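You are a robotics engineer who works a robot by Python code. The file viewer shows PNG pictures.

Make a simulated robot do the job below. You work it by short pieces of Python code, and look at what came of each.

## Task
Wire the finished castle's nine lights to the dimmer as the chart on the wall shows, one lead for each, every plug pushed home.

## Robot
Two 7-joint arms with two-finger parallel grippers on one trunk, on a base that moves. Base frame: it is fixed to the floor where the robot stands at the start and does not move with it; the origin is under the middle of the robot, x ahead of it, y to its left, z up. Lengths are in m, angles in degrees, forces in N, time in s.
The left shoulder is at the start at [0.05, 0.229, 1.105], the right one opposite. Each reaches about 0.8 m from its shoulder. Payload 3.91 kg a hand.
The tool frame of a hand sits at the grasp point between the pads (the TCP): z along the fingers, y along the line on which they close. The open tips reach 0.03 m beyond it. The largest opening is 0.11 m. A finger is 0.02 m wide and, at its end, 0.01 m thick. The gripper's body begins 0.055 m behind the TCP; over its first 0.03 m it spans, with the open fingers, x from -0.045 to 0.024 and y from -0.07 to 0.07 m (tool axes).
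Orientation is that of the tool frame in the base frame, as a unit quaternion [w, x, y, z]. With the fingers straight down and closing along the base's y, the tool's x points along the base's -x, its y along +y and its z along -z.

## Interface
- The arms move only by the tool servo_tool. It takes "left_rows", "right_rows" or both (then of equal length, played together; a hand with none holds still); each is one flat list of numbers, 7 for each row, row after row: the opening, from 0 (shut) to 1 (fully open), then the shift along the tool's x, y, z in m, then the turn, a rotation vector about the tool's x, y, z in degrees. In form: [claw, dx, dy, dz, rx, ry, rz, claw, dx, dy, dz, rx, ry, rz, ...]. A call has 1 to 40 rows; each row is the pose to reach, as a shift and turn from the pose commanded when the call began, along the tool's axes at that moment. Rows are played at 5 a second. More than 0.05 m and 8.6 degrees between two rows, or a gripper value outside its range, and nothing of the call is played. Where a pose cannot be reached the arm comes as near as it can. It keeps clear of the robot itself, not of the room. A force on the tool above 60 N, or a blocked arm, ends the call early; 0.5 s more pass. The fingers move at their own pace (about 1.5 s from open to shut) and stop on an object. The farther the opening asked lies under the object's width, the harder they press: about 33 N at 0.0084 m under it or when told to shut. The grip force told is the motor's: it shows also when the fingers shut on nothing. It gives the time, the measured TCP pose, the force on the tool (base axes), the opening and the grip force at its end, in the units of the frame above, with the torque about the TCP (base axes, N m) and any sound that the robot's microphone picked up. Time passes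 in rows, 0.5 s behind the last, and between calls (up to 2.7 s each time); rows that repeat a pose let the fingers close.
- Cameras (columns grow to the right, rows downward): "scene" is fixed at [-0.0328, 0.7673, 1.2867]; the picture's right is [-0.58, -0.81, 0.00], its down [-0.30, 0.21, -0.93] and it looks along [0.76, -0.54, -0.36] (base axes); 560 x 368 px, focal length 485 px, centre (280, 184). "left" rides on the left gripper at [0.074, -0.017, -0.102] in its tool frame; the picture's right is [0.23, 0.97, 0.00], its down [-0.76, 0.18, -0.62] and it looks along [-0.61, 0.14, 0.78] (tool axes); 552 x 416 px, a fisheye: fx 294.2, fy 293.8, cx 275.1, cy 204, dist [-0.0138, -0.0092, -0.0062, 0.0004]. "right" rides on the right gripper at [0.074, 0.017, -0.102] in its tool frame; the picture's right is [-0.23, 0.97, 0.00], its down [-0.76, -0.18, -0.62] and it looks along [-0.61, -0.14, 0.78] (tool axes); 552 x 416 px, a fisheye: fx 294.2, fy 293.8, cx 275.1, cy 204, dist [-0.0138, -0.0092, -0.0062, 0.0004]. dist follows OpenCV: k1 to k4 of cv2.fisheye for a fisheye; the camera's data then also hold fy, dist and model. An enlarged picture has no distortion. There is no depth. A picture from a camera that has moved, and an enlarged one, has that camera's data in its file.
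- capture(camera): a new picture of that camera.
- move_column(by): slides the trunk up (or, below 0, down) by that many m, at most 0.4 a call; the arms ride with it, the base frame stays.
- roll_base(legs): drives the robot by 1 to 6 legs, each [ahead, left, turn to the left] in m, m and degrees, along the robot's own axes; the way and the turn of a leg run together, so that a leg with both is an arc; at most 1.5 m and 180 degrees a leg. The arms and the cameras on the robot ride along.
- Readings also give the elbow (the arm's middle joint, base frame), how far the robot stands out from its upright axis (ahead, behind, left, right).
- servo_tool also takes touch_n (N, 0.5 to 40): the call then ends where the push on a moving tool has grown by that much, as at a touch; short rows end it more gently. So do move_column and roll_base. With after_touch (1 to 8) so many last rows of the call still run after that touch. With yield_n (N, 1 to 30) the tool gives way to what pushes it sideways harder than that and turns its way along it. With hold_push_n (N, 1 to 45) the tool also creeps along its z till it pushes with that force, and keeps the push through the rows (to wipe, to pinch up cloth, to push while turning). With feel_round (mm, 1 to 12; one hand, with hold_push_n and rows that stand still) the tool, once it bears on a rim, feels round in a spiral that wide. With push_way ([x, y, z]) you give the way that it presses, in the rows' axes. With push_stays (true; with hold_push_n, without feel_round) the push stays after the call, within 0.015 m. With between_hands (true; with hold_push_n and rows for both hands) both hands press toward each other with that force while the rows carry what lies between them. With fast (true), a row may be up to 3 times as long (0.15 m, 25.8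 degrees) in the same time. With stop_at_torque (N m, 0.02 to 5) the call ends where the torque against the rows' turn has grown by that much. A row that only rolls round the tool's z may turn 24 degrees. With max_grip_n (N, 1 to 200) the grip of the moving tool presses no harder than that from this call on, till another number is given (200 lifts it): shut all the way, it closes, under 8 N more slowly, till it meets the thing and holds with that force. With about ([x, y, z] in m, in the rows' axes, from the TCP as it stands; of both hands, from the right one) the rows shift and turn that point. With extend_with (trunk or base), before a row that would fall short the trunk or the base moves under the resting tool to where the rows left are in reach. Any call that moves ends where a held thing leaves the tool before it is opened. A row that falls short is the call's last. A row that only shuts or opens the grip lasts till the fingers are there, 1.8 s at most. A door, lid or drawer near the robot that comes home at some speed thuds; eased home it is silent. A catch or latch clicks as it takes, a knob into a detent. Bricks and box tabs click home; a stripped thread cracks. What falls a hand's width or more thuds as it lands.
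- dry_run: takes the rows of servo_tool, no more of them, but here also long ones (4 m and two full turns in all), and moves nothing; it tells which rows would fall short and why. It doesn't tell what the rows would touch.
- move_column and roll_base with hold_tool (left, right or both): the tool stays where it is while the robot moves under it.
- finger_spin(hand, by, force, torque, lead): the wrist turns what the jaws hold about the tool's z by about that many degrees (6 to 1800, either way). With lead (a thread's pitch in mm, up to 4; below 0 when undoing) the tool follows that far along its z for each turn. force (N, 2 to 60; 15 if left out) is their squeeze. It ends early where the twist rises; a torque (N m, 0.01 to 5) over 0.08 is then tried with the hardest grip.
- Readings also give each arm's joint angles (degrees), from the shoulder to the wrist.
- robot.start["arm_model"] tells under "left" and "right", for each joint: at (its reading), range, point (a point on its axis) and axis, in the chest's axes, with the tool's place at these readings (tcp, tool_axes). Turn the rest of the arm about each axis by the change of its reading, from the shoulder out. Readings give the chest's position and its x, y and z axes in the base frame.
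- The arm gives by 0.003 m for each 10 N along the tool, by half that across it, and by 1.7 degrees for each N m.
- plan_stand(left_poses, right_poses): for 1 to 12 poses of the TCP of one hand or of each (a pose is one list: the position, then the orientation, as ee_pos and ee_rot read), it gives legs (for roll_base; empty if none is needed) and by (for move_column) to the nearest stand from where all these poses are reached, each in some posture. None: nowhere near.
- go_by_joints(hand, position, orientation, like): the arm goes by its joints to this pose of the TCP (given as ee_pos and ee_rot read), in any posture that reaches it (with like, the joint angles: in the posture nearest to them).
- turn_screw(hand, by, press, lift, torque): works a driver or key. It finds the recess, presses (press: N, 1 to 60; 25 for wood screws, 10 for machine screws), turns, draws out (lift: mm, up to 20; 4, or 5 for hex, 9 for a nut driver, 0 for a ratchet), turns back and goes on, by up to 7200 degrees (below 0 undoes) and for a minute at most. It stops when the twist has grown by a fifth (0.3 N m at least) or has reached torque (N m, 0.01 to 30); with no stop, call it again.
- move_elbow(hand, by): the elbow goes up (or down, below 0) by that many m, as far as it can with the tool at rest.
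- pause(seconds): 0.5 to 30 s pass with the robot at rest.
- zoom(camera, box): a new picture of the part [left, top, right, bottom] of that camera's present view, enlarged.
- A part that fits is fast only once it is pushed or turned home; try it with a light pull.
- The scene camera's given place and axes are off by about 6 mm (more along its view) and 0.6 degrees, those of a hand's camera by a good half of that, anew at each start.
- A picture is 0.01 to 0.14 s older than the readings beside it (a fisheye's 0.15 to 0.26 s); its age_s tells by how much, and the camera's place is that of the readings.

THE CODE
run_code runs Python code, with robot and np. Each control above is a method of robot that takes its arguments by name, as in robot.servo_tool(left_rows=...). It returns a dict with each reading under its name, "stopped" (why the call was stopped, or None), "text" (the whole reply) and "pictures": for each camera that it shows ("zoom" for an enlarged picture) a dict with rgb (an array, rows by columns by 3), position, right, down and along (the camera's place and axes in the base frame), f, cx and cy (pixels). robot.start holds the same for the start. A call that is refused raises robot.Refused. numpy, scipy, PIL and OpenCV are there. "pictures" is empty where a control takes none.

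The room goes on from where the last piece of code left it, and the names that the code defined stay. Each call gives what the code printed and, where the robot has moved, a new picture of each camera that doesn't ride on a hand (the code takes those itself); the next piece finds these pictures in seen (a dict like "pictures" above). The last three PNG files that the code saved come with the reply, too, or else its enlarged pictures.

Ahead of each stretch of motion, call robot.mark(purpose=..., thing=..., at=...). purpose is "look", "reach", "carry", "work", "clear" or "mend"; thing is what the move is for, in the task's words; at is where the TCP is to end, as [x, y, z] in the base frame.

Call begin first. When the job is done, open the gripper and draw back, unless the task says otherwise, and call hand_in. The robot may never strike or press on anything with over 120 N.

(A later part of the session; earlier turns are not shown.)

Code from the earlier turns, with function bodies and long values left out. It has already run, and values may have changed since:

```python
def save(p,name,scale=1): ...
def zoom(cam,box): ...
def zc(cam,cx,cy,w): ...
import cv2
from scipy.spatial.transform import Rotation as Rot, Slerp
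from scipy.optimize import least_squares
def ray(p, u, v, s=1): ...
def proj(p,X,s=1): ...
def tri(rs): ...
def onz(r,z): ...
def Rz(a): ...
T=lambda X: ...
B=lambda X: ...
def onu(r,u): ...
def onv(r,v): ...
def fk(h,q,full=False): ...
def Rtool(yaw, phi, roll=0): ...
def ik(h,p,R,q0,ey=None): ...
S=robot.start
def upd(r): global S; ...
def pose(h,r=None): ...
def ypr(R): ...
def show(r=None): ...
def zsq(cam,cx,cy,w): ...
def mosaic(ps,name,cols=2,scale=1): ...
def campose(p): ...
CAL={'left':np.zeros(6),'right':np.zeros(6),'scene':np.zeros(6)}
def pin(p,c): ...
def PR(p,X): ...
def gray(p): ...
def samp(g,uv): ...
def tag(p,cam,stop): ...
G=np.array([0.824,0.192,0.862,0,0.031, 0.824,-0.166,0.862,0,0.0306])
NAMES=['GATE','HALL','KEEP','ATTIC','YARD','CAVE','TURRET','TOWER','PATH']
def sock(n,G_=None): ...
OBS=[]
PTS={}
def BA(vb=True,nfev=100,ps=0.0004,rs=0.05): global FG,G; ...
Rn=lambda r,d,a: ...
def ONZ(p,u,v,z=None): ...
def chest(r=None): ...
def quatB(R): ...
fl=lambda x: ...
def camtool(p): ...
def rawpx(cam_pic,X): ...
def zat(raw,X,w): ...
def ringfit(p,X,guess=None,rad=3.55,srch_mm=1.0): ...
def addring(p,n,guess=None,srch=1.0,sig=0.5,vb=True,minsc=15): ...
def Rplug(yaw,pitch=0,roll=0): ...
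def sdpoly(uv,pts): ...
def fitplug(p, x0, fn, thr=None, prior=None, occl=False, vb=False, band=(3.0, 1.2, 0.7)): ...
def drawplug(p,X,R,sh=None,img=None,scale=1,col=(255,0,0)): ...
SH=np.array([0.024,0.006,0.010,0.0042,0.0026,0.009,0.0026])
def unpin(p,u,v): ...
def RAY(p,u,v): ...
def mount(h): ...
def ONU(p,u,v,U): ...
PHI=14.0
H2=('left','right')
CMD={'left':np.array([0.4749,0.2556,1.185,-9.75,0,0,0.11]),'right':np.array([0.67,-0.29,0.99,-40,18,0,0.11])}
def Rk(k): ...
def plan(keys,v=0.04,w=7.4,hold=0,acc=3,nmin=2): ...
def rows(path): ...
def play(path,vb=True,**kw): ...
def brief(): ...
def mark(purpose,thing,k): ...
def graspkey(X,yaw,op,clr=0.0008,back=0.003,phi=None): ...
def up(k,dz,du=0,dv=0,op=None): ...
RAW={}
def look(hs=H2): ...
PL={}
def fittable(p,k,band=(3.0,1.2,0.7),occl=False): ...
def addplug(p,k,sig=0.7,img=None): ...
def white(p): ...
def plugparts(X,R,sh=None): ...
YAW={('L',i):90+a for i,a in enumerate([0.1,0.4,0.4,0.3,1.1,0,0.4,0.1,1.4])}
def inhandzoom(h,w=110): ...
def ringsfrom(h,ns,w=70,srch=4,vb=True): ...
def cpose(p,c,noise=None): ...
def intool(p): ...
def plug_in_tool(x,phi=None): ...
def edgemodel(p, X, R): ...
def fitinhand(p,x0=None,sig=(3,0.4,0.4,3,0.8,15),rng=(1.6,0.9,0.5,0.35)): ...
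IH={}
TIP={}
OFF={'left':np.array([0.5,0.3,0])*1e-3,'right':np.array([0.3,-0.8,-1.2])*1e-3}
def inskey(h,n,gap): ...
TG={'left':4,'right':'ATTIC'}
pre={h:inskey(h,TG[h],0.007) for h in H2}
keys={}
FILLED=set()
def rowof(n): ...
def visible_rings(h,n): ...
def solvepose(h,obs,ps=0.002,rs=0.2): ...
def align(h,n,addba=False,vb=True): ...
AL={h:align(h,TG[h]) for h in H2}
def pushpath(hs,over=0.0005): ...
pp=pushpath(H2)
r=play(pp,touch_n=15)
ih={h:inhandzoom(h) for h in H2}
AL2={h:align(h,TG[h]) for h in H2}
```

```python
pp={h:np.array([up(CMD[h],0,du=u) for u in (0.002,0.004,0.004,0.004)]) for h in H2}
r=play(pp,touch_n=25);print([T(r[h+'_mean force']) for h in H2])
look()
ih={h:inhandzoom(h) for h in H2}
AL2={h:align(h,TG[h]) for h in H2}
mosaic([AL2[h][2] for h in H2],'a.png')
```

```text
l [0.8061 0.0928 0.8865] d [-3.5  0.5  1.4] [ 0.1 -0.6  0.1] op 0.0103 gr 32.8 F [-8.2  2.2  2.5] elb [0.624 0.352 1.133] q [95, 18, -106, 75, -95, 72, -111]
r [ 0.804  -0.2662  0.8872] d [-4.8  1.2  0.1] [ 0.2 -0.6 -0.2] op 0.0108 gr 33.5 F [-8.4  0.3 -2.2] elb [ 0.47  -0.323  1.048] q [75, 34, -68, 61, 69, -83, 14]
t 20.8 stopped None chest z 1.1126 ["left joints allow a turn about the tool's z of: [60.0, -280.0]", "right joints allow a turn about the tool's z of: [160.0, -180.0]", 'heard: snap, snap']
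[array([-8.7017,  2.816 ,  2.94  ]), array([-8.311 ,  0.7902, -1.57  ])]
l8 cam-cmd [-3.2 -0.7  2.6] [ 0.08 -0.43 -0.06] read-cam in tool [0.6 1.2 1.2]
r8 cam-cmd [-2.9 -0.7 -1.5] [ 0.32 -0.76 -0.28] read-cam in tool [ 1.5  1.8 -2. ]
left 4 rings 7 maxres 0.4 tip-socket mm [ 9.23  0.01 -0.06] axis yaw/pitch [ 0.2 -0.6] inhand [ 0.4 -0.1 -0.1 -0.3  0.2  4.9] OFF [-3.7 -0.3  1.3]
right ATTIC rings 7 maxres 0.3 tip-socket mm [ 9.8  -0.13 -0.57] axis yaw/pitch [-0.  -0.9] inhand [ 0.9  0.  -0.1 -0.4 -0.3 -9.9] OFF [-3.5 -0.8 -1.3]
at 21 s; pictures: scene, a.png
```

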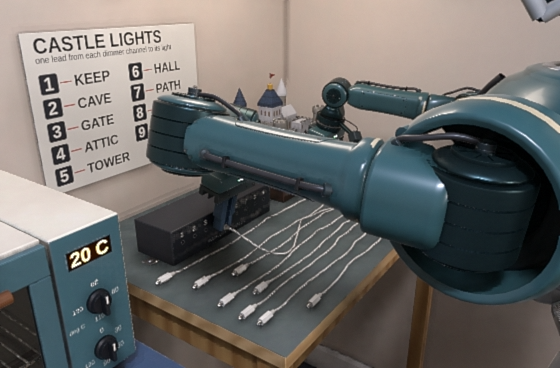

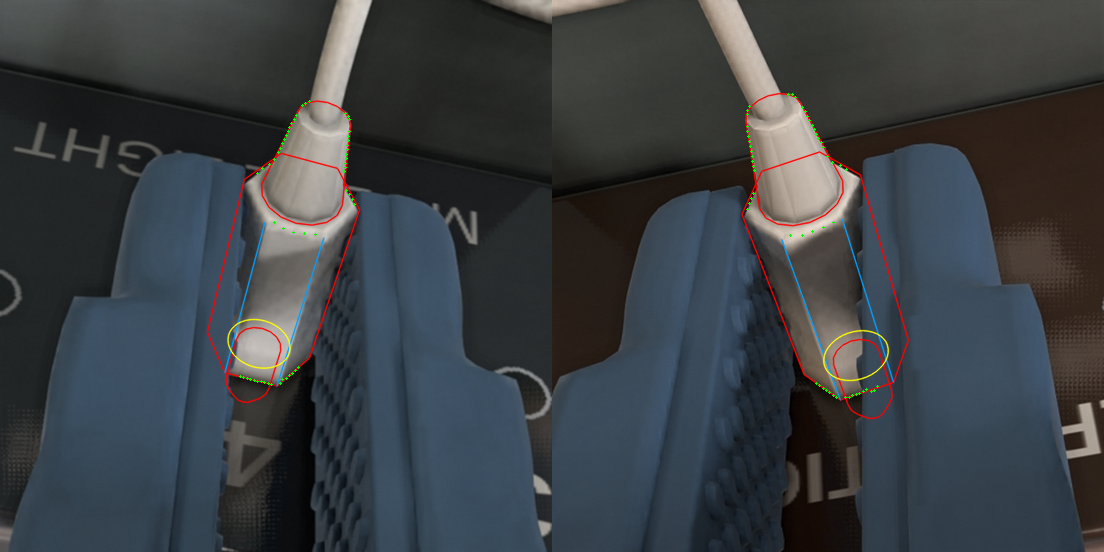

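```python
FILLED|={4,'ATTIC'}
ZP=np.mean([v[2] for v in PTS.values()]);ZT=ZP-0.0052;print(ZP)
for k in PL: PL[k]=[PTS[('S',)+k]+0.012*Rplug(np.radians(YAW[k]))[:,0],YAW[k]]
ZB={'left':-0.00105,'right':-0.0004}
def release(thing,op=0.023):
    path={}
    for h in H2:
        a=up(CMD[h],0,du=-0.003);b=up(a,0,op=op)
        path[h]=np.array([a,b])
    return path
def hoverkeys(h,g,dz=0.03):
    c=CMD[h];a=up(c,0.024,du=-0.008);hv=up(g,dz)
    m=(a+hv)/2;m[2]=max(a[2],hv[2])+0.012;m[3]=hv[3]*0.6;m[6]=hv[6]
    return [a,m,hv]
def leave_and_hover(thing,nxt,g,dz=0.03):
    mark('clear',thing,up(CMD['right'],0,du=-0.003))
    play(release(thing),vb=False)
    print('released',[(S[h+'_opening'],T(S[h+'_ft_force']).round(1).tolist()) for h in H2],[l for l in S['text'].split('\n') if 'heard' in l])
    mark('reach',nxt,g['right'])
    play(plan({h:hoverkeys(h,g[h],dz) for h in H2}))
def fusedpose(h):
    p0,R0=camtool(RAW[h]);pr,Rr=pose(h)
    return (p0+pr)/2+[0,0,ZB[h]],Rot.from_matrix([R0,Rr,Rk(CMD[h])]).mean().as_matrix()
def withpose(p,h,pose_=None):
    pp_,R=pose_ or fusedpose(h);m,Rm_=mount(h);p['pose']=(pp_+R@m,R@Rm_);return p
def measure_hover(i,hs=H2):
    ims=[]
    for h in hs:
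        k=(h[0].upper(),i);X,yaw=PL[k]
        withpose(RAW[h],h);p=withpose(zat(RAW[h],X-0.012*Rplug(np.radians(yaw))[:,0],120),h)
        X2,yaw2,e,x=fittable(p,k);OFF[h]=fusedpose(h)[0]-CMD[h][:3]
        print(k,'moved',x.round(1),'err',round(e,2),'OFF',(OFF[h]*1e3).round(1));PL[k]=[X2,yaw2]
        ims.append(drawplug(p,X2,Rplug(np.radians(yaw2))))
    mosaic([RAW[h]['rgb'] for h in hs]+ims,'a.png')
g={h:graspkey(*PL[(h[0].upper(),2)],0.026,clr=0.0006) for h in H2}
leave_and_hover('plugs in channel 4 and ATTIC','both plugs of the second lead',g)
look();measure_hover(2)
```

```text
0.8254088330099628
released [(0.0235, [-0.2, -0.7, 0.2]), (0.0226, [0.7, 0.4, -0.3])] []
l [0.7446 0.2162 0.8814] d [ 0.3 -2.2 -0.9] [ 0.  -0.1 -0.1] op 0.0264 gr 0.0 F [-0.   0.2  1. ] elb [0.606 0.427 1.145] q [99, 32, -110, 90, -88, 87, -23]
r [ 0.7426 -0.3919  0.8819] d [-0.5  0.4 -0.4] [-0.1 -0.1  0.2] op 0.0257 gr 0.1 F [0.9 1.  0.5] elb [ 0.441 -0.353  1.049] q [74, 41, -66, 58, 59, -95, 94]
t 25.4 stopped None chest z 1.1113 ["left joints allow a turn about the tool's z of: [140.0, -190.0]", "right joints allow a turn about the tool's z of: [80.0, -270.0]"]
l9 cam-cmd [ 0.  -1.   0.5] [ 0.07 -0.13 -0.06] read-cam in tool [ 1.6 -0.3  1.1]
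r9 cam-cmd [-0.1 -0.2 -1.1] [-0.05 -0.3   0.07] read-cam in tool [ 0.4 -0.4 -0.8]
('L', 2) moved [-0.3 -0.  -0.3] err 0.22 OFF [ 0.2 -1.6 -1.3]
('R', 2) moved [-0.6  1.1 -0.1] err 0.22 OFF [-0.3  0.1 -1.2]
at 25 s; pictures: scene, a.png
```

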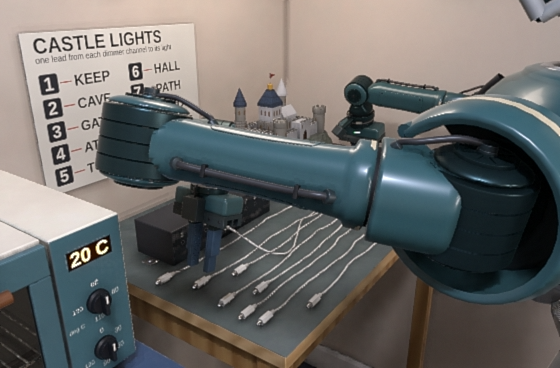

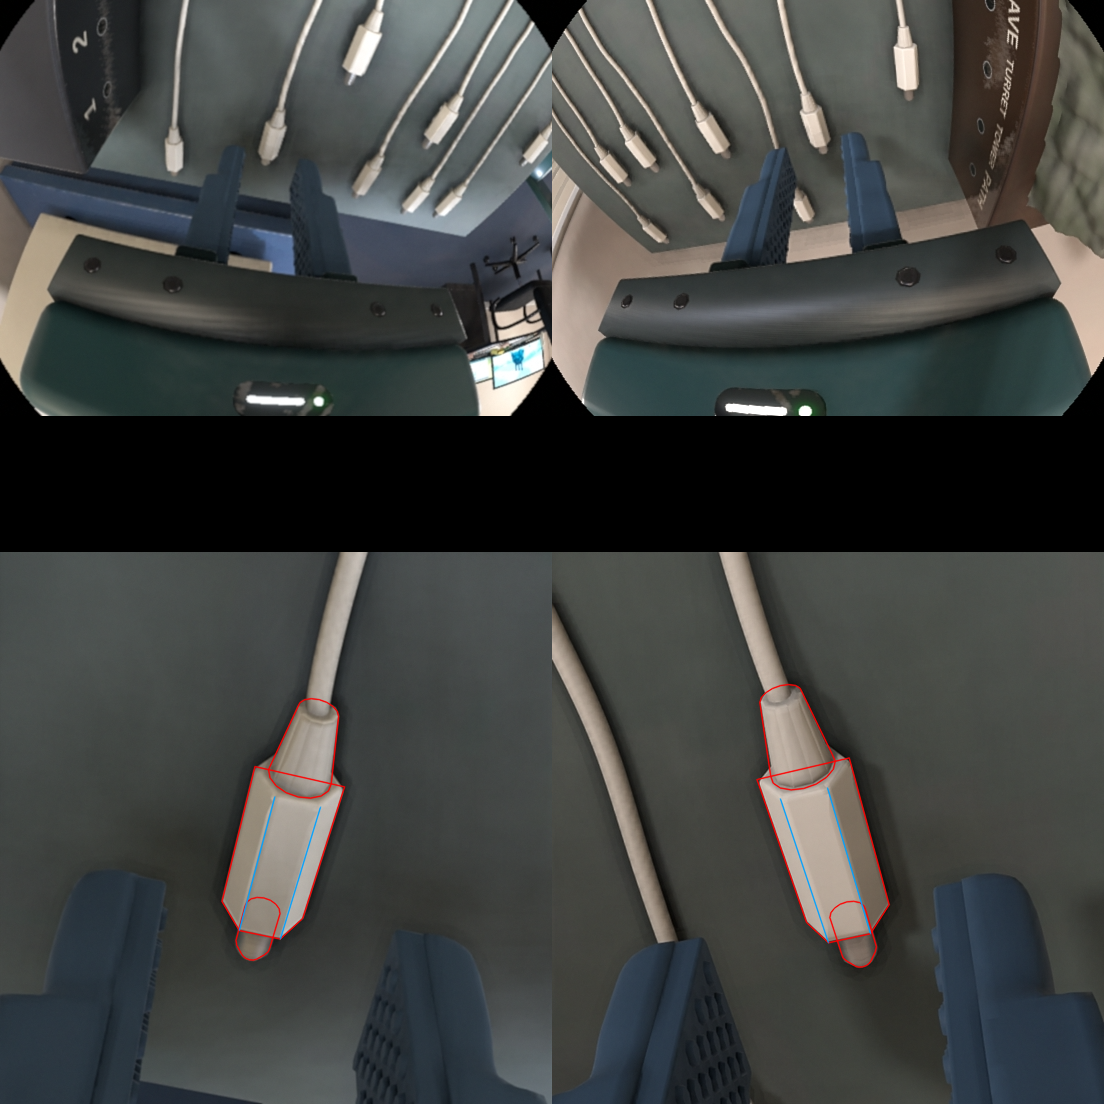

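```python
def cable_clear(h,k,show_=False):
    # white things on the table near the plug, in the plug's axes (mm)
    X,yaw=PL[k];R=Rplug(np.radians(yaw));p=withpose(zat(RAW[h],X-0.012*R[:,0],220),h)
    a=np.arange(-0.028,0.002,0.001);l=np.arange(-0.04,0.0401,0.0005);A,L_=np.meshgrid(a,l,indexing='ij')
    W=X+A[...,None]*R[:,0]+L_[...,None]*R[:,1];W[...,2]=ZT+0.0016
    uv=PR(p,W.reshape(-1,3));val=samp(white(p),uv).reshape(A.shape);rgb=p['rgb'].astype(float);blue=samp(rgb[...,2]-rgb[...,0],uv).reshape(A.shape)
    on=(val>np.median(val)+45)&(blue<12)
    pos=L_[on&(L_>0.0095)];neg=L_[on&(L_<-0.0095)]
    return (neg.max()*1e3 if len(neg) else None,pos.min()*1e3 if len(pos) else None)
print(cable_clear('left',('L',2)),cable_clear('right',('R',2)))
save(zc('scene',250,235,130),'a.png',2)
```

```text
(None, None) (np.float64(-22.999999999999986), None)
at 25 s; pictures: a.png
```

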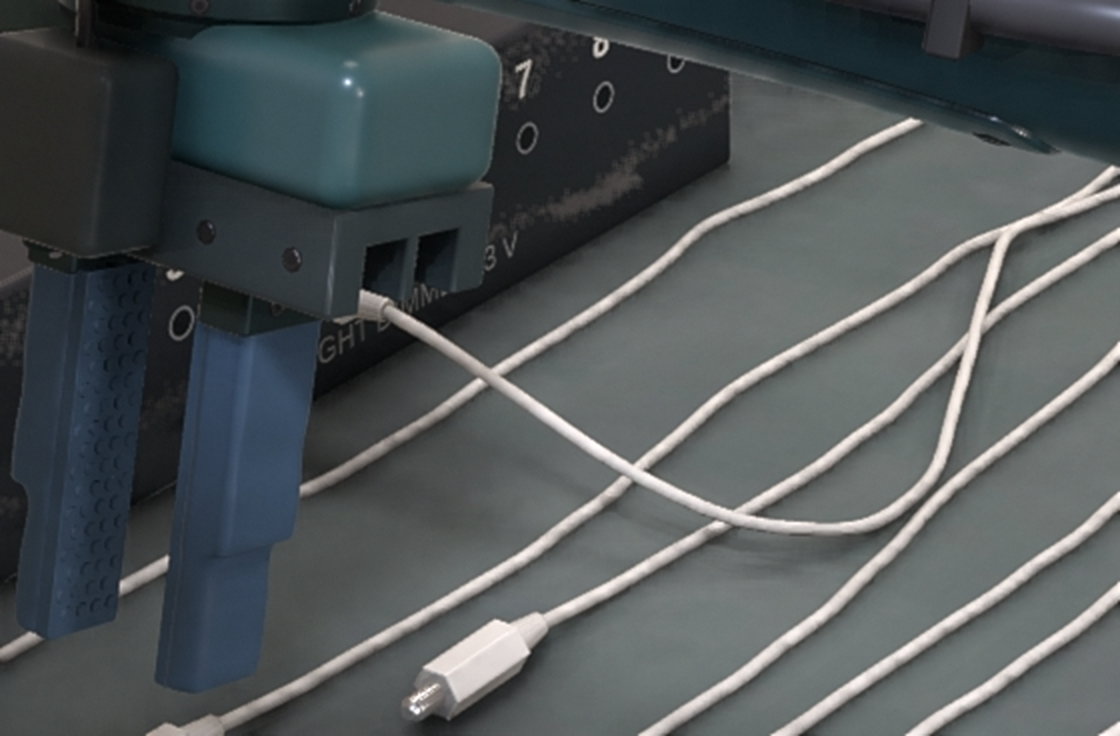

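```python
_plan=plan
def plan(keys,**kw):
    # openings change in one step, at the start of the stretch that leads to their key
    flat={h:[np.r_[k[:6],CMD[h][6]] for k in keys[h]] for h in keys}
    out=_plan(flat,**kw)
    for h in keys:
        K=np.array(keys[h]);A=out[h];j0=0;cur=CMD[h][6]
        for k in K:
            if abs(k[6]-cur)>=0.0035 or k[6]==0: cur=k[6]
            A[j0:,6]=cur
            d=np.linalg.norm((A[j0:,:6]-k[:6])*[1,1,1,.005,.005,.005],axis=1); j0=min(len(A)-1,j0+int(d.argmin())+1)
    return out
def grasp(i,thing,ops={},shift={},clr=0.0006):
    g={}
    for h in H2:
        X,yaw=PL[(h[0].upper(),i)];g[h]=graspkey(X,yaw,ops.get(h,CMD[h][6]),clr=clr);g[h][:3]+=-OFF[h]+np.array([shift.get(h,0),0,0])
    path=plan({h:[g[h]] for h in H2},v=0.015,acc=2)
    for h in H2:
        k=path[h][-1].copy();k[6]=0;path[h]=np.vstack([path[h],path[h][-1],k])
    mark('reach',thing,g['right']);play(path);after_grasp()
def after_grasp():
    global ih
    look();ih={h:inhandzoom(h) for h in H2};ims=[]
    for h in H2:
        IH[h],TIP[h],img=fitinhand(ih[h]);ims.append(img);print(h,'inhand',IH[h].round(1),'tcp z',round(fusedpose(h)[0][2],4))
    mosaic(ims,'a.png')
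grasp(2,'both plugs of the second lead',ops={'right':0.022},shift={'right':0.001})
```

```text
l [0.7442 0.2195 0.8539] d [ 0.4 -0.5  0.3] [ 0.2 -0.1 -0. ] op 0.0107 gr 33.3 F [ 0.2 -0.5 -1. ] elb [0.608 0.426 1.133] q [96, 32, -112, 89, -90, 84, -23]
r [ 0.7447 -0.3904  0.8543] d [0.8 0.9 0.8] [ 0.  -0.1 -0. ] op 0.0104 gr 32.6 F [-0.5 -0.2  0. ] elb [ 0.442 -0.345  1.036] q [71, 39, -66, 56, 58, -92, 94]
t 27.1 stopped None chest z 1.1113 ["left joints allow a turn about the tool's z of: [140.0, -190.0]", "right joints allow a turn about the tool's z of: [80.0, -270.0]"]
l10 cam-cmd [ 1.4 -0.5  0.6] [ 0.23 -0.23  0.02] read-cam in tool [0.  1.  0.3]
r10 cam-cmd [ 1.4 -0.8 -0.8] [-0.03 -0.02 -0.04] read-cam in tool [ 1.3 -0.6 -1.9]
left inhand [-0.8 -0.1 -0.  -0.   0.1 -0.1] tcp z 0.853
right inhand [-0.1 -0.2  0.  -1.2 -0.1 -0.1] tcp z 0.8531
at 27 s; pictures: scene, a.png
```

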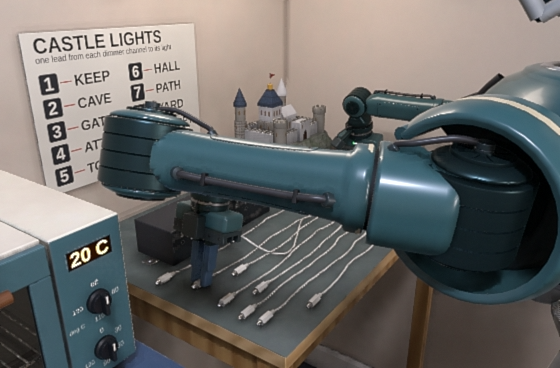

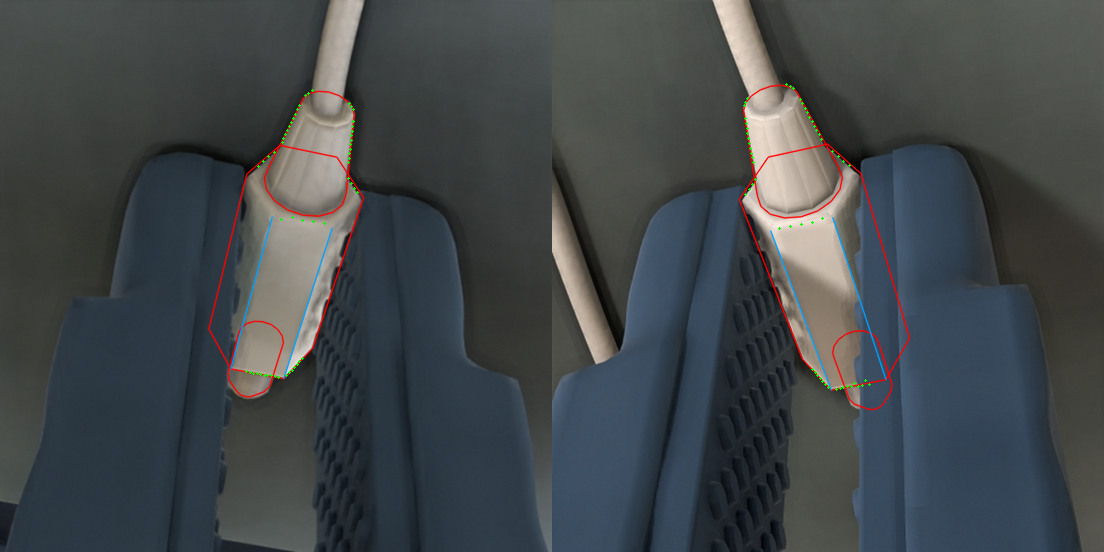

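```python
ZG=lambda: ZT+0.0006+0.01*np.sin(np.radians(PHI))+0.03*np.cos(np.radians(PHI))
H0={}
def set_h0():
    for h in H2:
        z=0.6*fusedpose(h)[0][2]+0.4*(CMD[h][2]+OFF[h][2]);H0[h]=(ZG()-z)*1e3
        IH[h],TIP[h],_=fitinhand(ih[h],[IH[h][0],H0[h],0,0,0,IH[h][5]],sig=(3,0.3,0.3,1.0,0.6,15));print(h,'h0',round(H0[h],2),IH[h].round(1))
set_h0()
TG={'left':8,'right':'YARD'}
def drawkeys(h,uout,zout=0.97):
    c=CMD[h];s=1 if h=='left' else -1;vt=sock(TG[h])[1];dv=vt-c[1]
    return [np.r_[c[0]-0.004,c[1]-s*0.002,c[2]+0.035,c[3]-s*2,PHI,0,0],
            np.r_[c[0]*0.4+uout*0.6,c[1]-s*0.012,0.935,s*72,PHI,0,0],
            np.r_[uout,c[1]+dv*0.35-s*0.008,zout,s*48,PHI,0,0]]
keys={h:drawkeys(h,0.615) for h in H2}
mark('carry','lead for channel 8 and YARD',np.r_[sock('YARD')+[-0.036,0,0.027]])
play(plan(keys))
look();save(RAW['left'],'a.png',2);save(RAW['right'],'b.png',2);save(zc('scene',280,230,280),'c.png',2)
```

```text
left h0 -0.41 [-0.4 -0.4  0.   0.3  0.1 -0.2]
right h0 -0.46 [ 0.3 -0.6 -0.  -0.5  0.1  0.9]
l [0.614  0.1234 0.9696] d [-1.  -0.3 -0.4] [ 0.2 -0.3 -0. ] op 0.0107 gr 33.5 F [-0.1 -0.4 -0.9] elb [0.604 0.382 1.205] q [110, 24, -102, 115, -83, 91, -33]
r [ 0.6154 -0.3509  0.9701] d [0.4 0.2 0.1] [-0.2 -0.2  0. ] op 0.0104 gr 33.3 F [-0.2  0.4 -0.6] elb [ 0.313 -0.425  1.084] q [73, 69, -61, 106, 74, -100, 71]
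t 29.3 stopped None chest z 1.1106 ["left joints allow a turn about the tool's z of: [130.0, -230.0]", "right joints allow a turn about the tool's z of: [100.0, -240.0]"]
l11 cam-cmd [-0.7 -0.4  0.5] [ 0.14 -0.23  0.04] read-cam in tool [0.4 0.2 0.8]
r11 cam-cmd [ 0.5 -0.5 -0.7] [-0.06 -0.12  0.07] read-cam in tool [ 0.4  0.4 -0.9]
at 29 s; pictures: scene, a.png, b.png, c.png
```

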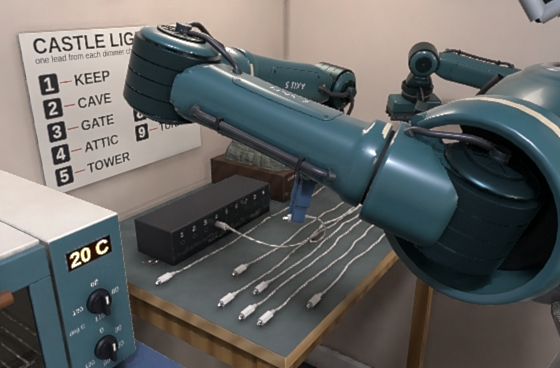

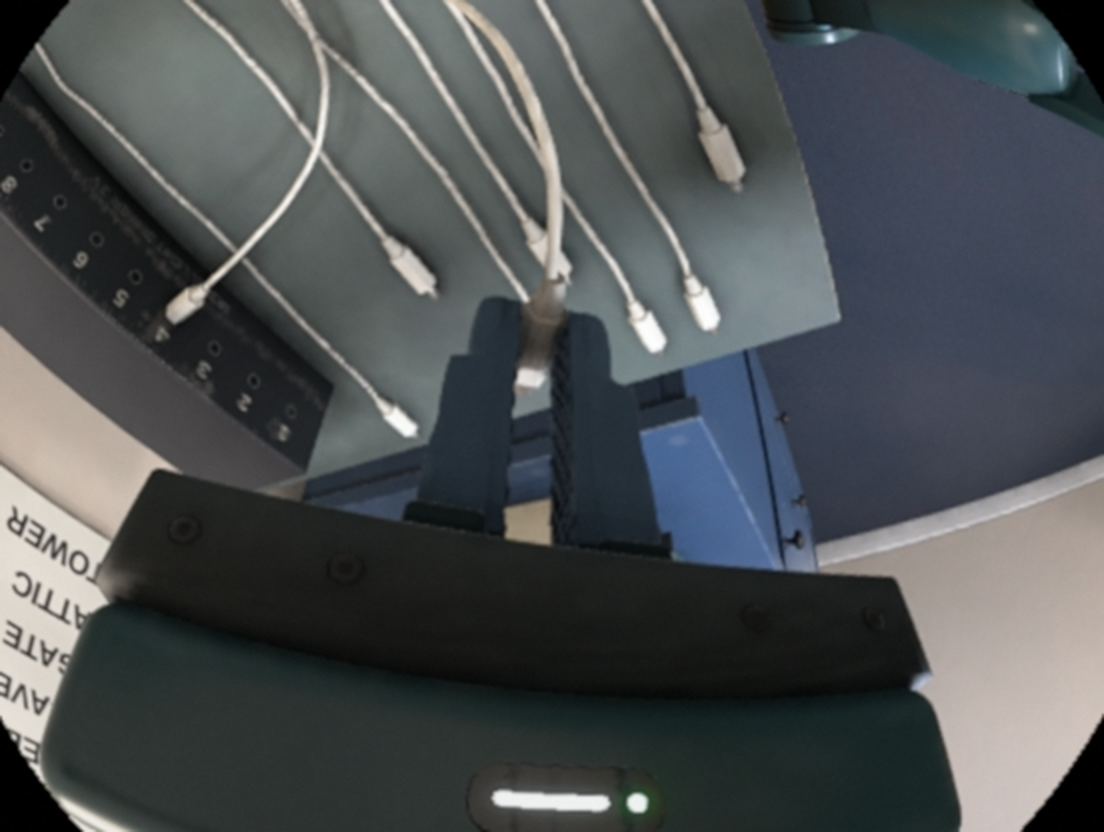

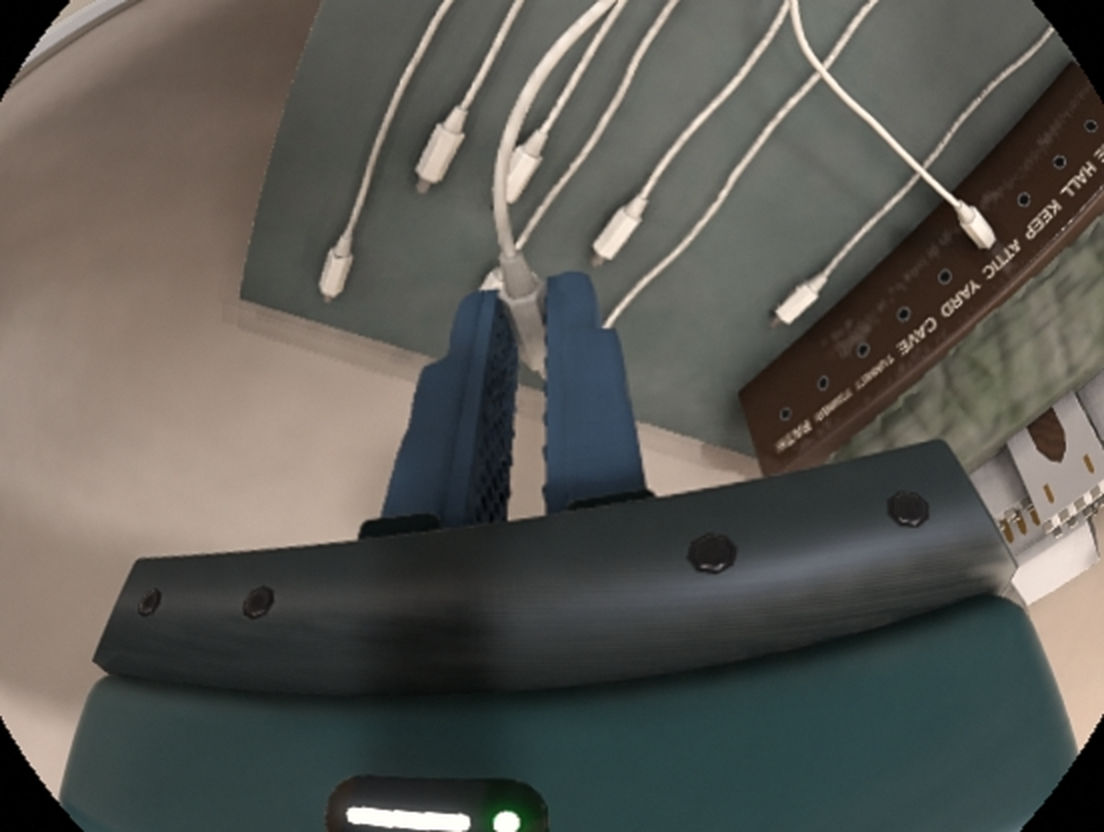

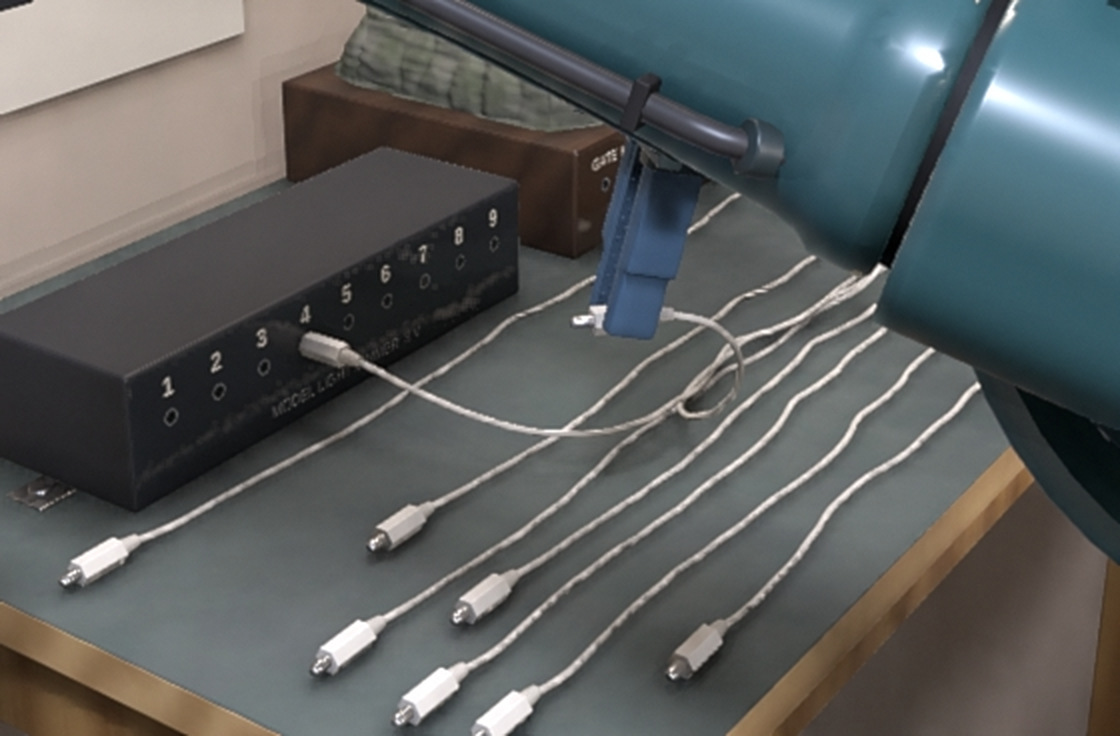

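```python
OFFI={'left':np.array([0,-0.3,1.0])*1e-3,'right':np.array([-0.2,-0.4,-1.3])*1e-3}
def inskey(h,n,gap):
    R=Rtool(0,PHI);return np.r_[sock(n)-[gap,0,0]-R@TIP[h]-OFFI[h],0,PHI,0,0]
def layonkeys(h,frm,ztop=1.035):
    s=1 if h=='left' else -1;pre=inskey(h,TG[h],0.007);dv=pre[1]-frm[1]
    return [np.r_[frm[0]+0.008,frm[1]+dv*0.2,ztop,s*36,PHI,0,0],np.r_[0.705,frm[1]+dv*0.85,0.99,s*12,PHI,0,0],np.r_[pre[:3]+[-0.022,0,0.02],s*1.5,PHI,0,0],pre]
def at_sockets():
    global ih,AL
    look();ih={h:inhandzoom(h) for h in H2};AL={h:align(h,TG[h]) for h in H2}
    mosaic([RAW[h]['rgb'] for h in H2]+[AL[h][2] for h in H2],'a.png')
def align(h,n,addba=False,vb=True):
    obs=[]
    for m in visible_rings(h,n):
        uv=PR(RAW[h],sock(m))[0]
        if not(25<uv[0]<527): continue
        p=zat(RAW[h],sock(m),70);c,r,s,c0=ringfit(p,sock(m),srch_mm=4)
        if s>20 and abs(r-3.6)<0.25: obs.append((p,sock(m),c,1.0))
        else: print('ring',m,'skipped',round(r,2),round(s,1))
    # plugs already seated serve as marks too
    obs+=extra_marks(h,n,len(obs))
    p,R,e=solvepose(h,obs)
    IH[h],TIP[h],img=fitinhand(ih[h],[IH[h][0],H0[h],0,IH[h][3],0,IH[h][5]],sig=(3,0.3,0.3,1.5,0.6,15))
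    tip=p+R@TIP[h];d=tip-sock(n);ax=R@plug_in_tool(IH[h])[1][:,0]
    OFF[h]=p-CMD[h][:3]
    q=intool(ih[h]);th=np.linspace(0,2*np.pi,40);ringp=(sock(n)+np.stack([0*th,.0036*np.cos(th),.0036*np.sin(th)],1)-p)@R
    cv2.polylines(img,[(PR(q,ringp)*16).astype(np.int32)],True,(255,255,0),1,cv2.LINE_AA,4)
    SOL[h]=(p,R)
    if vb: print(h,n,'marks',len(obs),'maxres',round(e,1),'tip-socket mm',(d*1e3).round(2),'axis yaw/pitch',np.degrees([ax[1],ax[2]]).round(1),'inhand',IH[h].round(1),'OFF',(OFF[h]*1e3).round(1),'vs readings',((p-fusedpose(h)[0])*1e3).round(1))
    return d,ax,img
SOL={}
def extra_marks(h,n,k): return []
path=plan({h:layonkeys(h,CMD[h]) for h in H2})
print(robot.dry_run(**rows(path))['text'])
play(path);at_sockets()
```

```text
every row is in reach
l [ 0.791  -0.0304  0.8858] d [1.  1.4 0.3] [ 0.2 -0.2 -0.2] op 0.0107 gr 33.0 F [ 0.4  0.5 -1.4] elb [0.613 0.235 1.117] q [92, -4, -103, 55, -94, 75, -110]
r [ 0.7897 -0.2995  0.8875] d [ 0.7 -0.6 -0.6] [ 0.  -0.3 -0.2] op 0.0104 gr 33.0 F [-0.2 -0.2  0.4] elb [ 0.448 -0.343  1.048] q [74, 39, -66, 64, 70, -83, 12]
t 32.3 stopped None chest z 1.1094 ["left joints allow a turn about the tool's z of: [60.0, -280.0]", "right joints allow a turn about the tool's z of: [160.0, -180.0]"]
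l12 cam-cmd [1.  0.9 1.6] [ 0.1  -0.19 -0.16] read-cam in tool [0.3 0.5 1.3]
r12 cam-cmd [ 1.4 -0.9  0. ] [ 0.04 -0.21 -0.17] read-cam in tool [0.8 0.3 0.4]
left 8 marks 4 maxres 0.5 tip-socket mm [-6.26  1.18 -0.83] axis yaw/pitch [0.2 0.1] inhand [-0.5 -0.5  0.   0.3  0.2 -0.2] OFF [0.8 1.  0.3] vs readings [-0.1 -0.2  0.4]
right YARD marks 6 maxres 0.3 tip-socket mm [-5.64 -1.31  0.02] axis yaw/pitch [-0.2 -1. ] inhand [ 0.3 -0.6 -0.  -0.8 -0.3  0.2] OFF [ 1.3 -1.5 -1.1] vs readings [ 0.3 -0.7 -0.5]
at 34 s; pictures: scene, a.png
```

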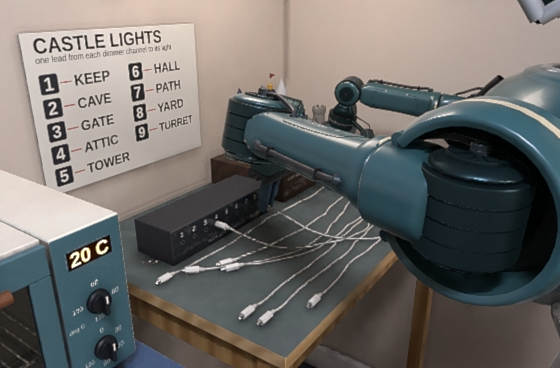

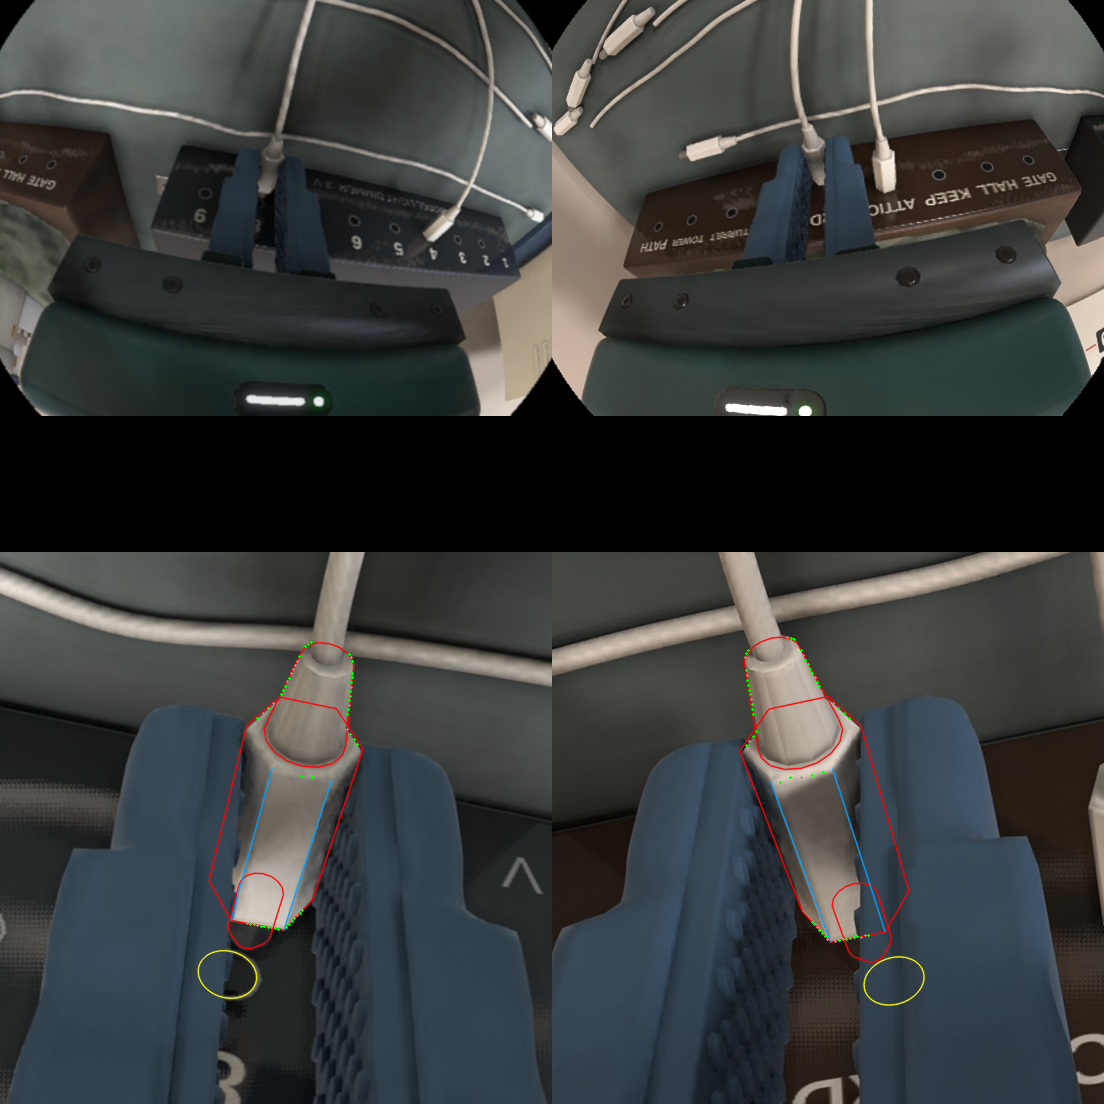

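```python
save(zc('scene',290,250,260),'a.png',2);save(RAW['right'],'b.png',2);save(RAW['left'],'c.png',2)
```

```text
at 37 s; pictures: a.png, b.png, c.png
```

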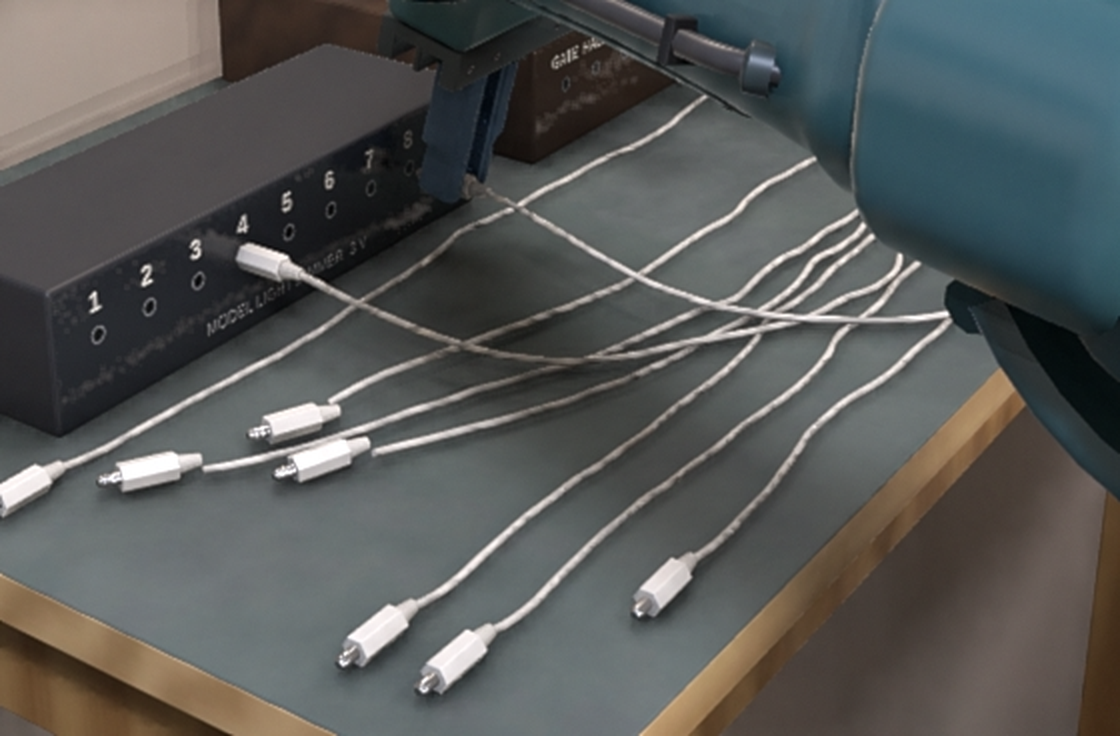

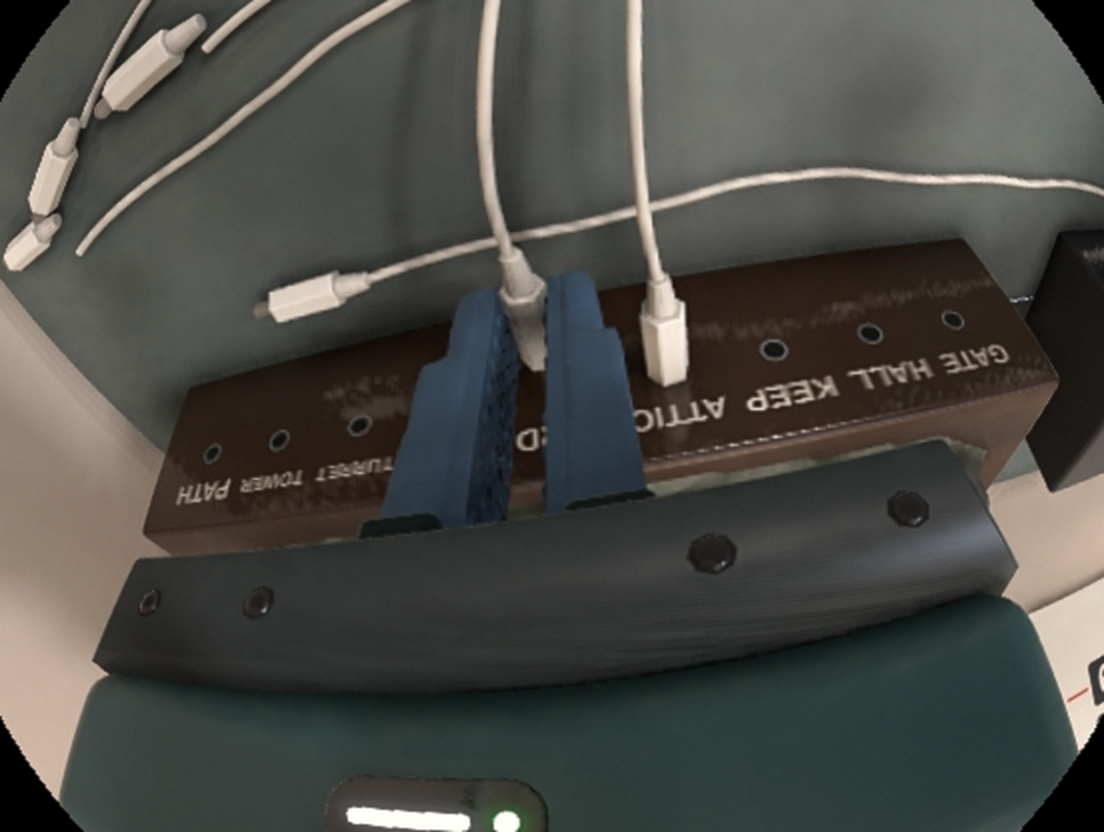

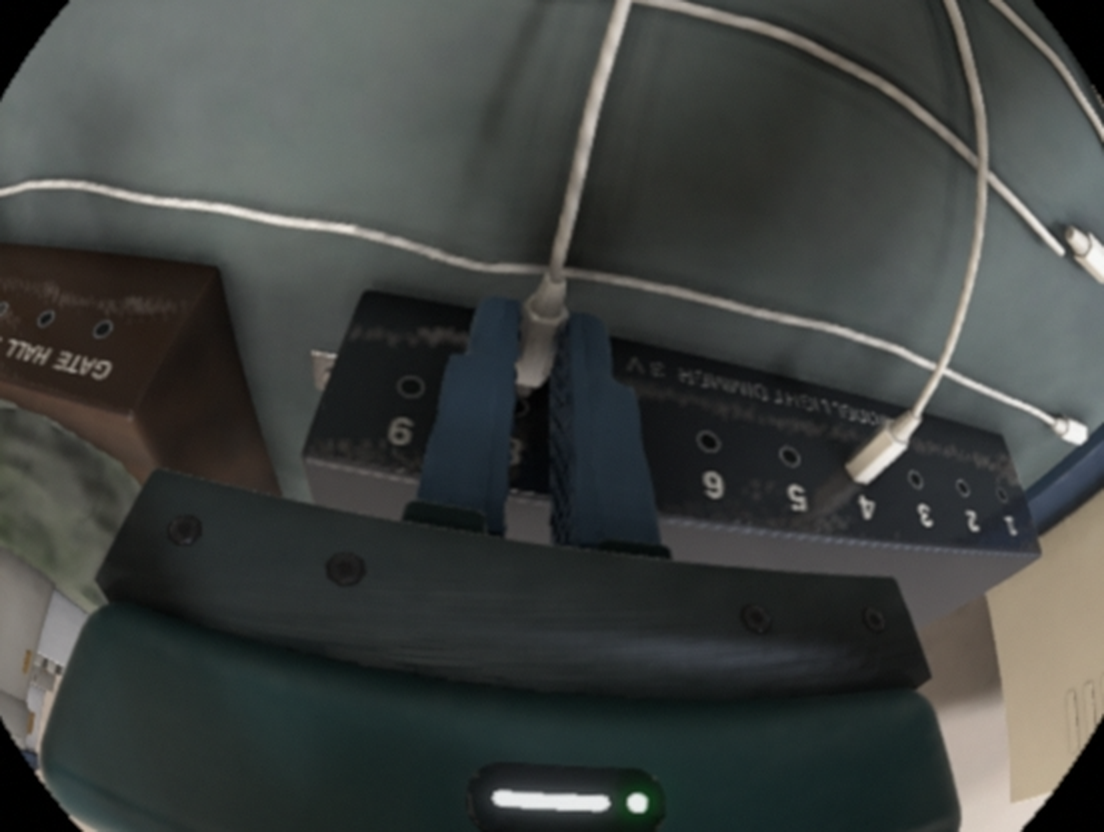

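```python
save(zc('scene',235,255,110),'a.png',2);save(zc('scene',335,230,120),'b.png',2);save(zsq('right',70,70,140),'c.png',2)
```

```text
at 40 s; pictures: a.png, b.png, c.png
```

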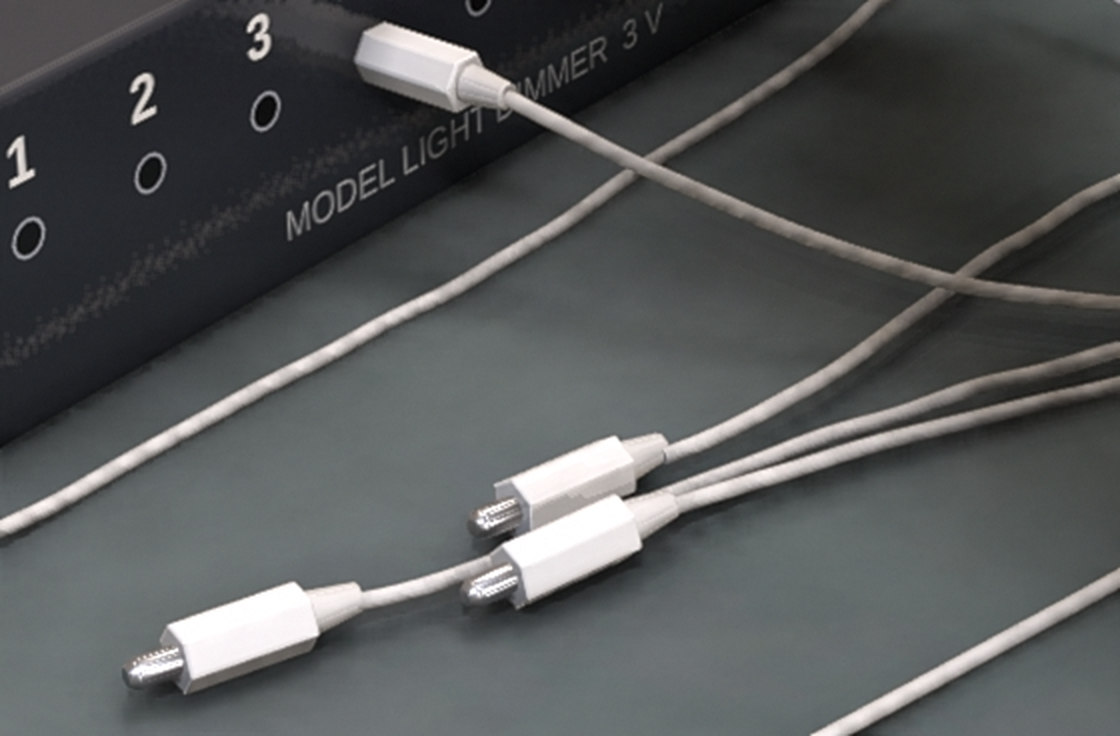

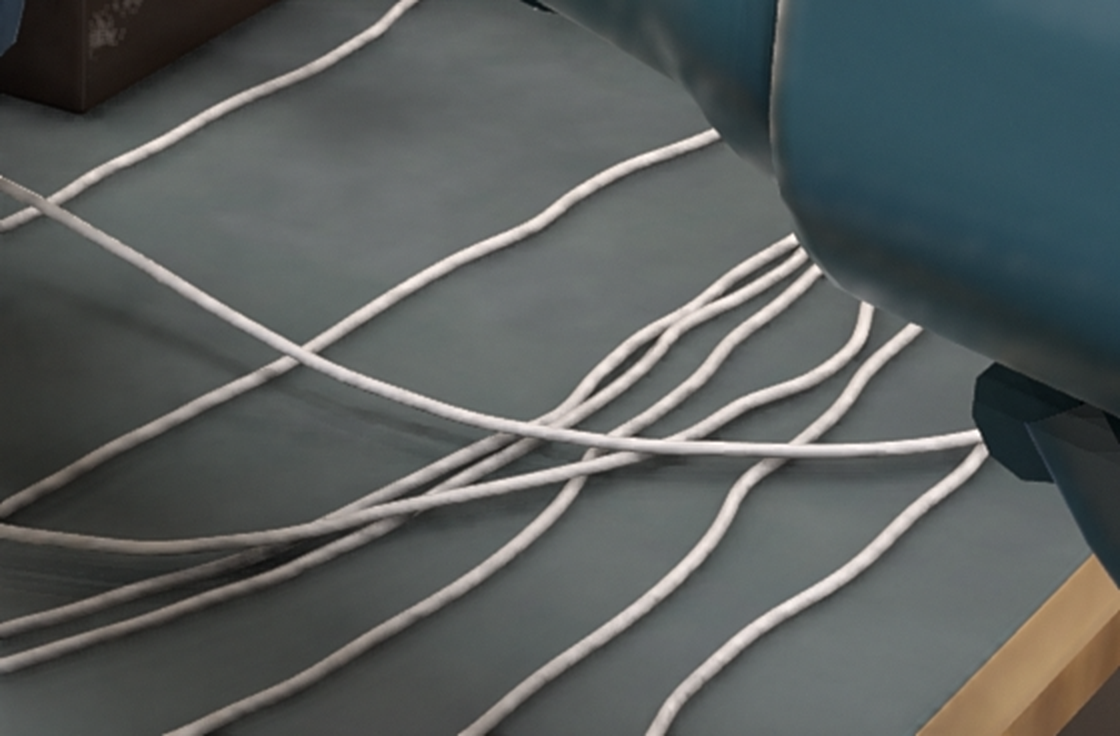

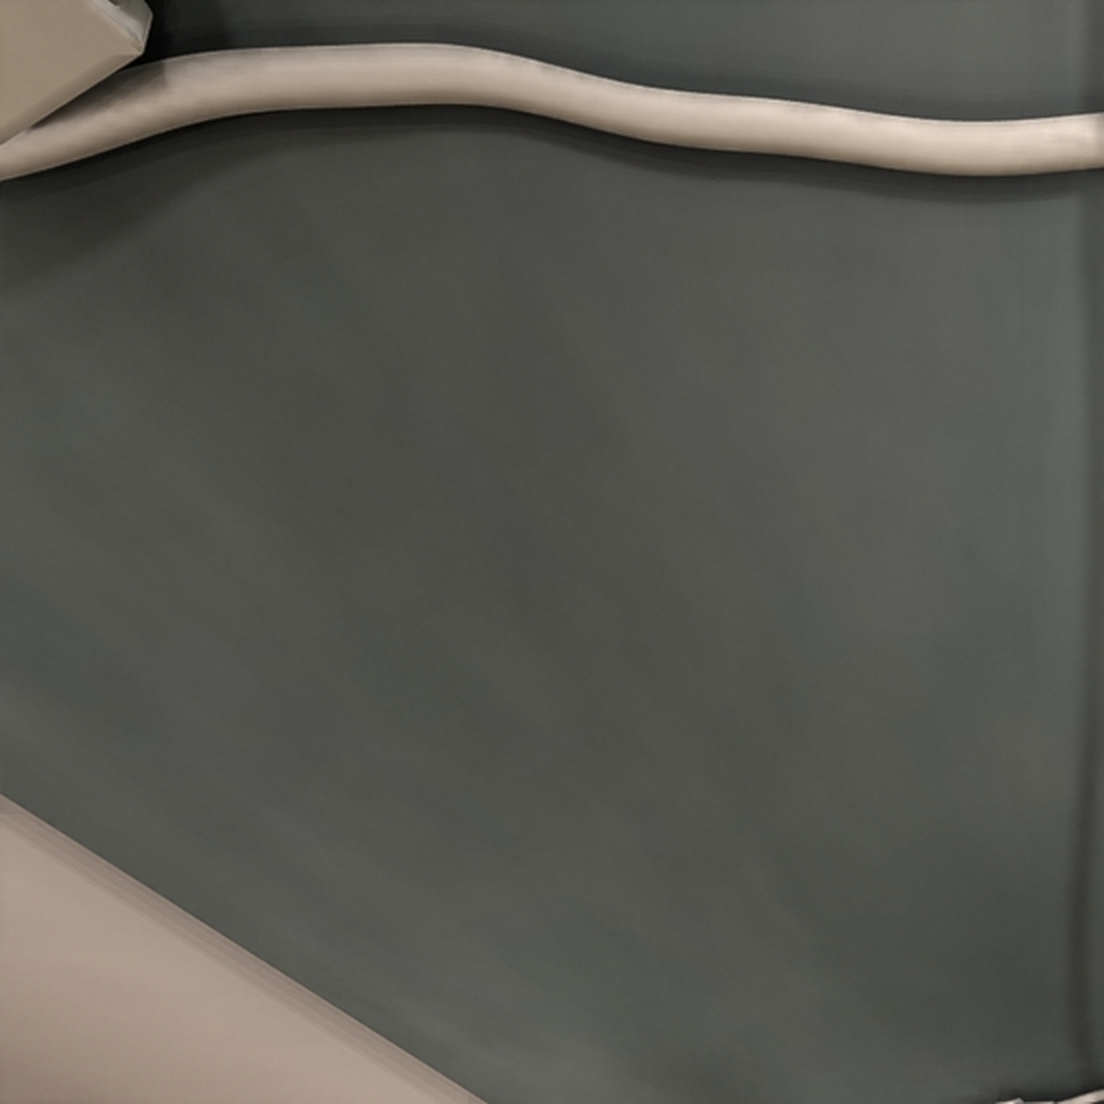

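```python
a=zc('scene',250,260,200);b=robot.capture(camera='right')['pictures']['right'];c=robot.capture(camera='left')['pictures']['left']
save(a,'a.png',2);save(b,'b.png',2)
```

```text
at 43 s; pictures: a.png, b.png
```

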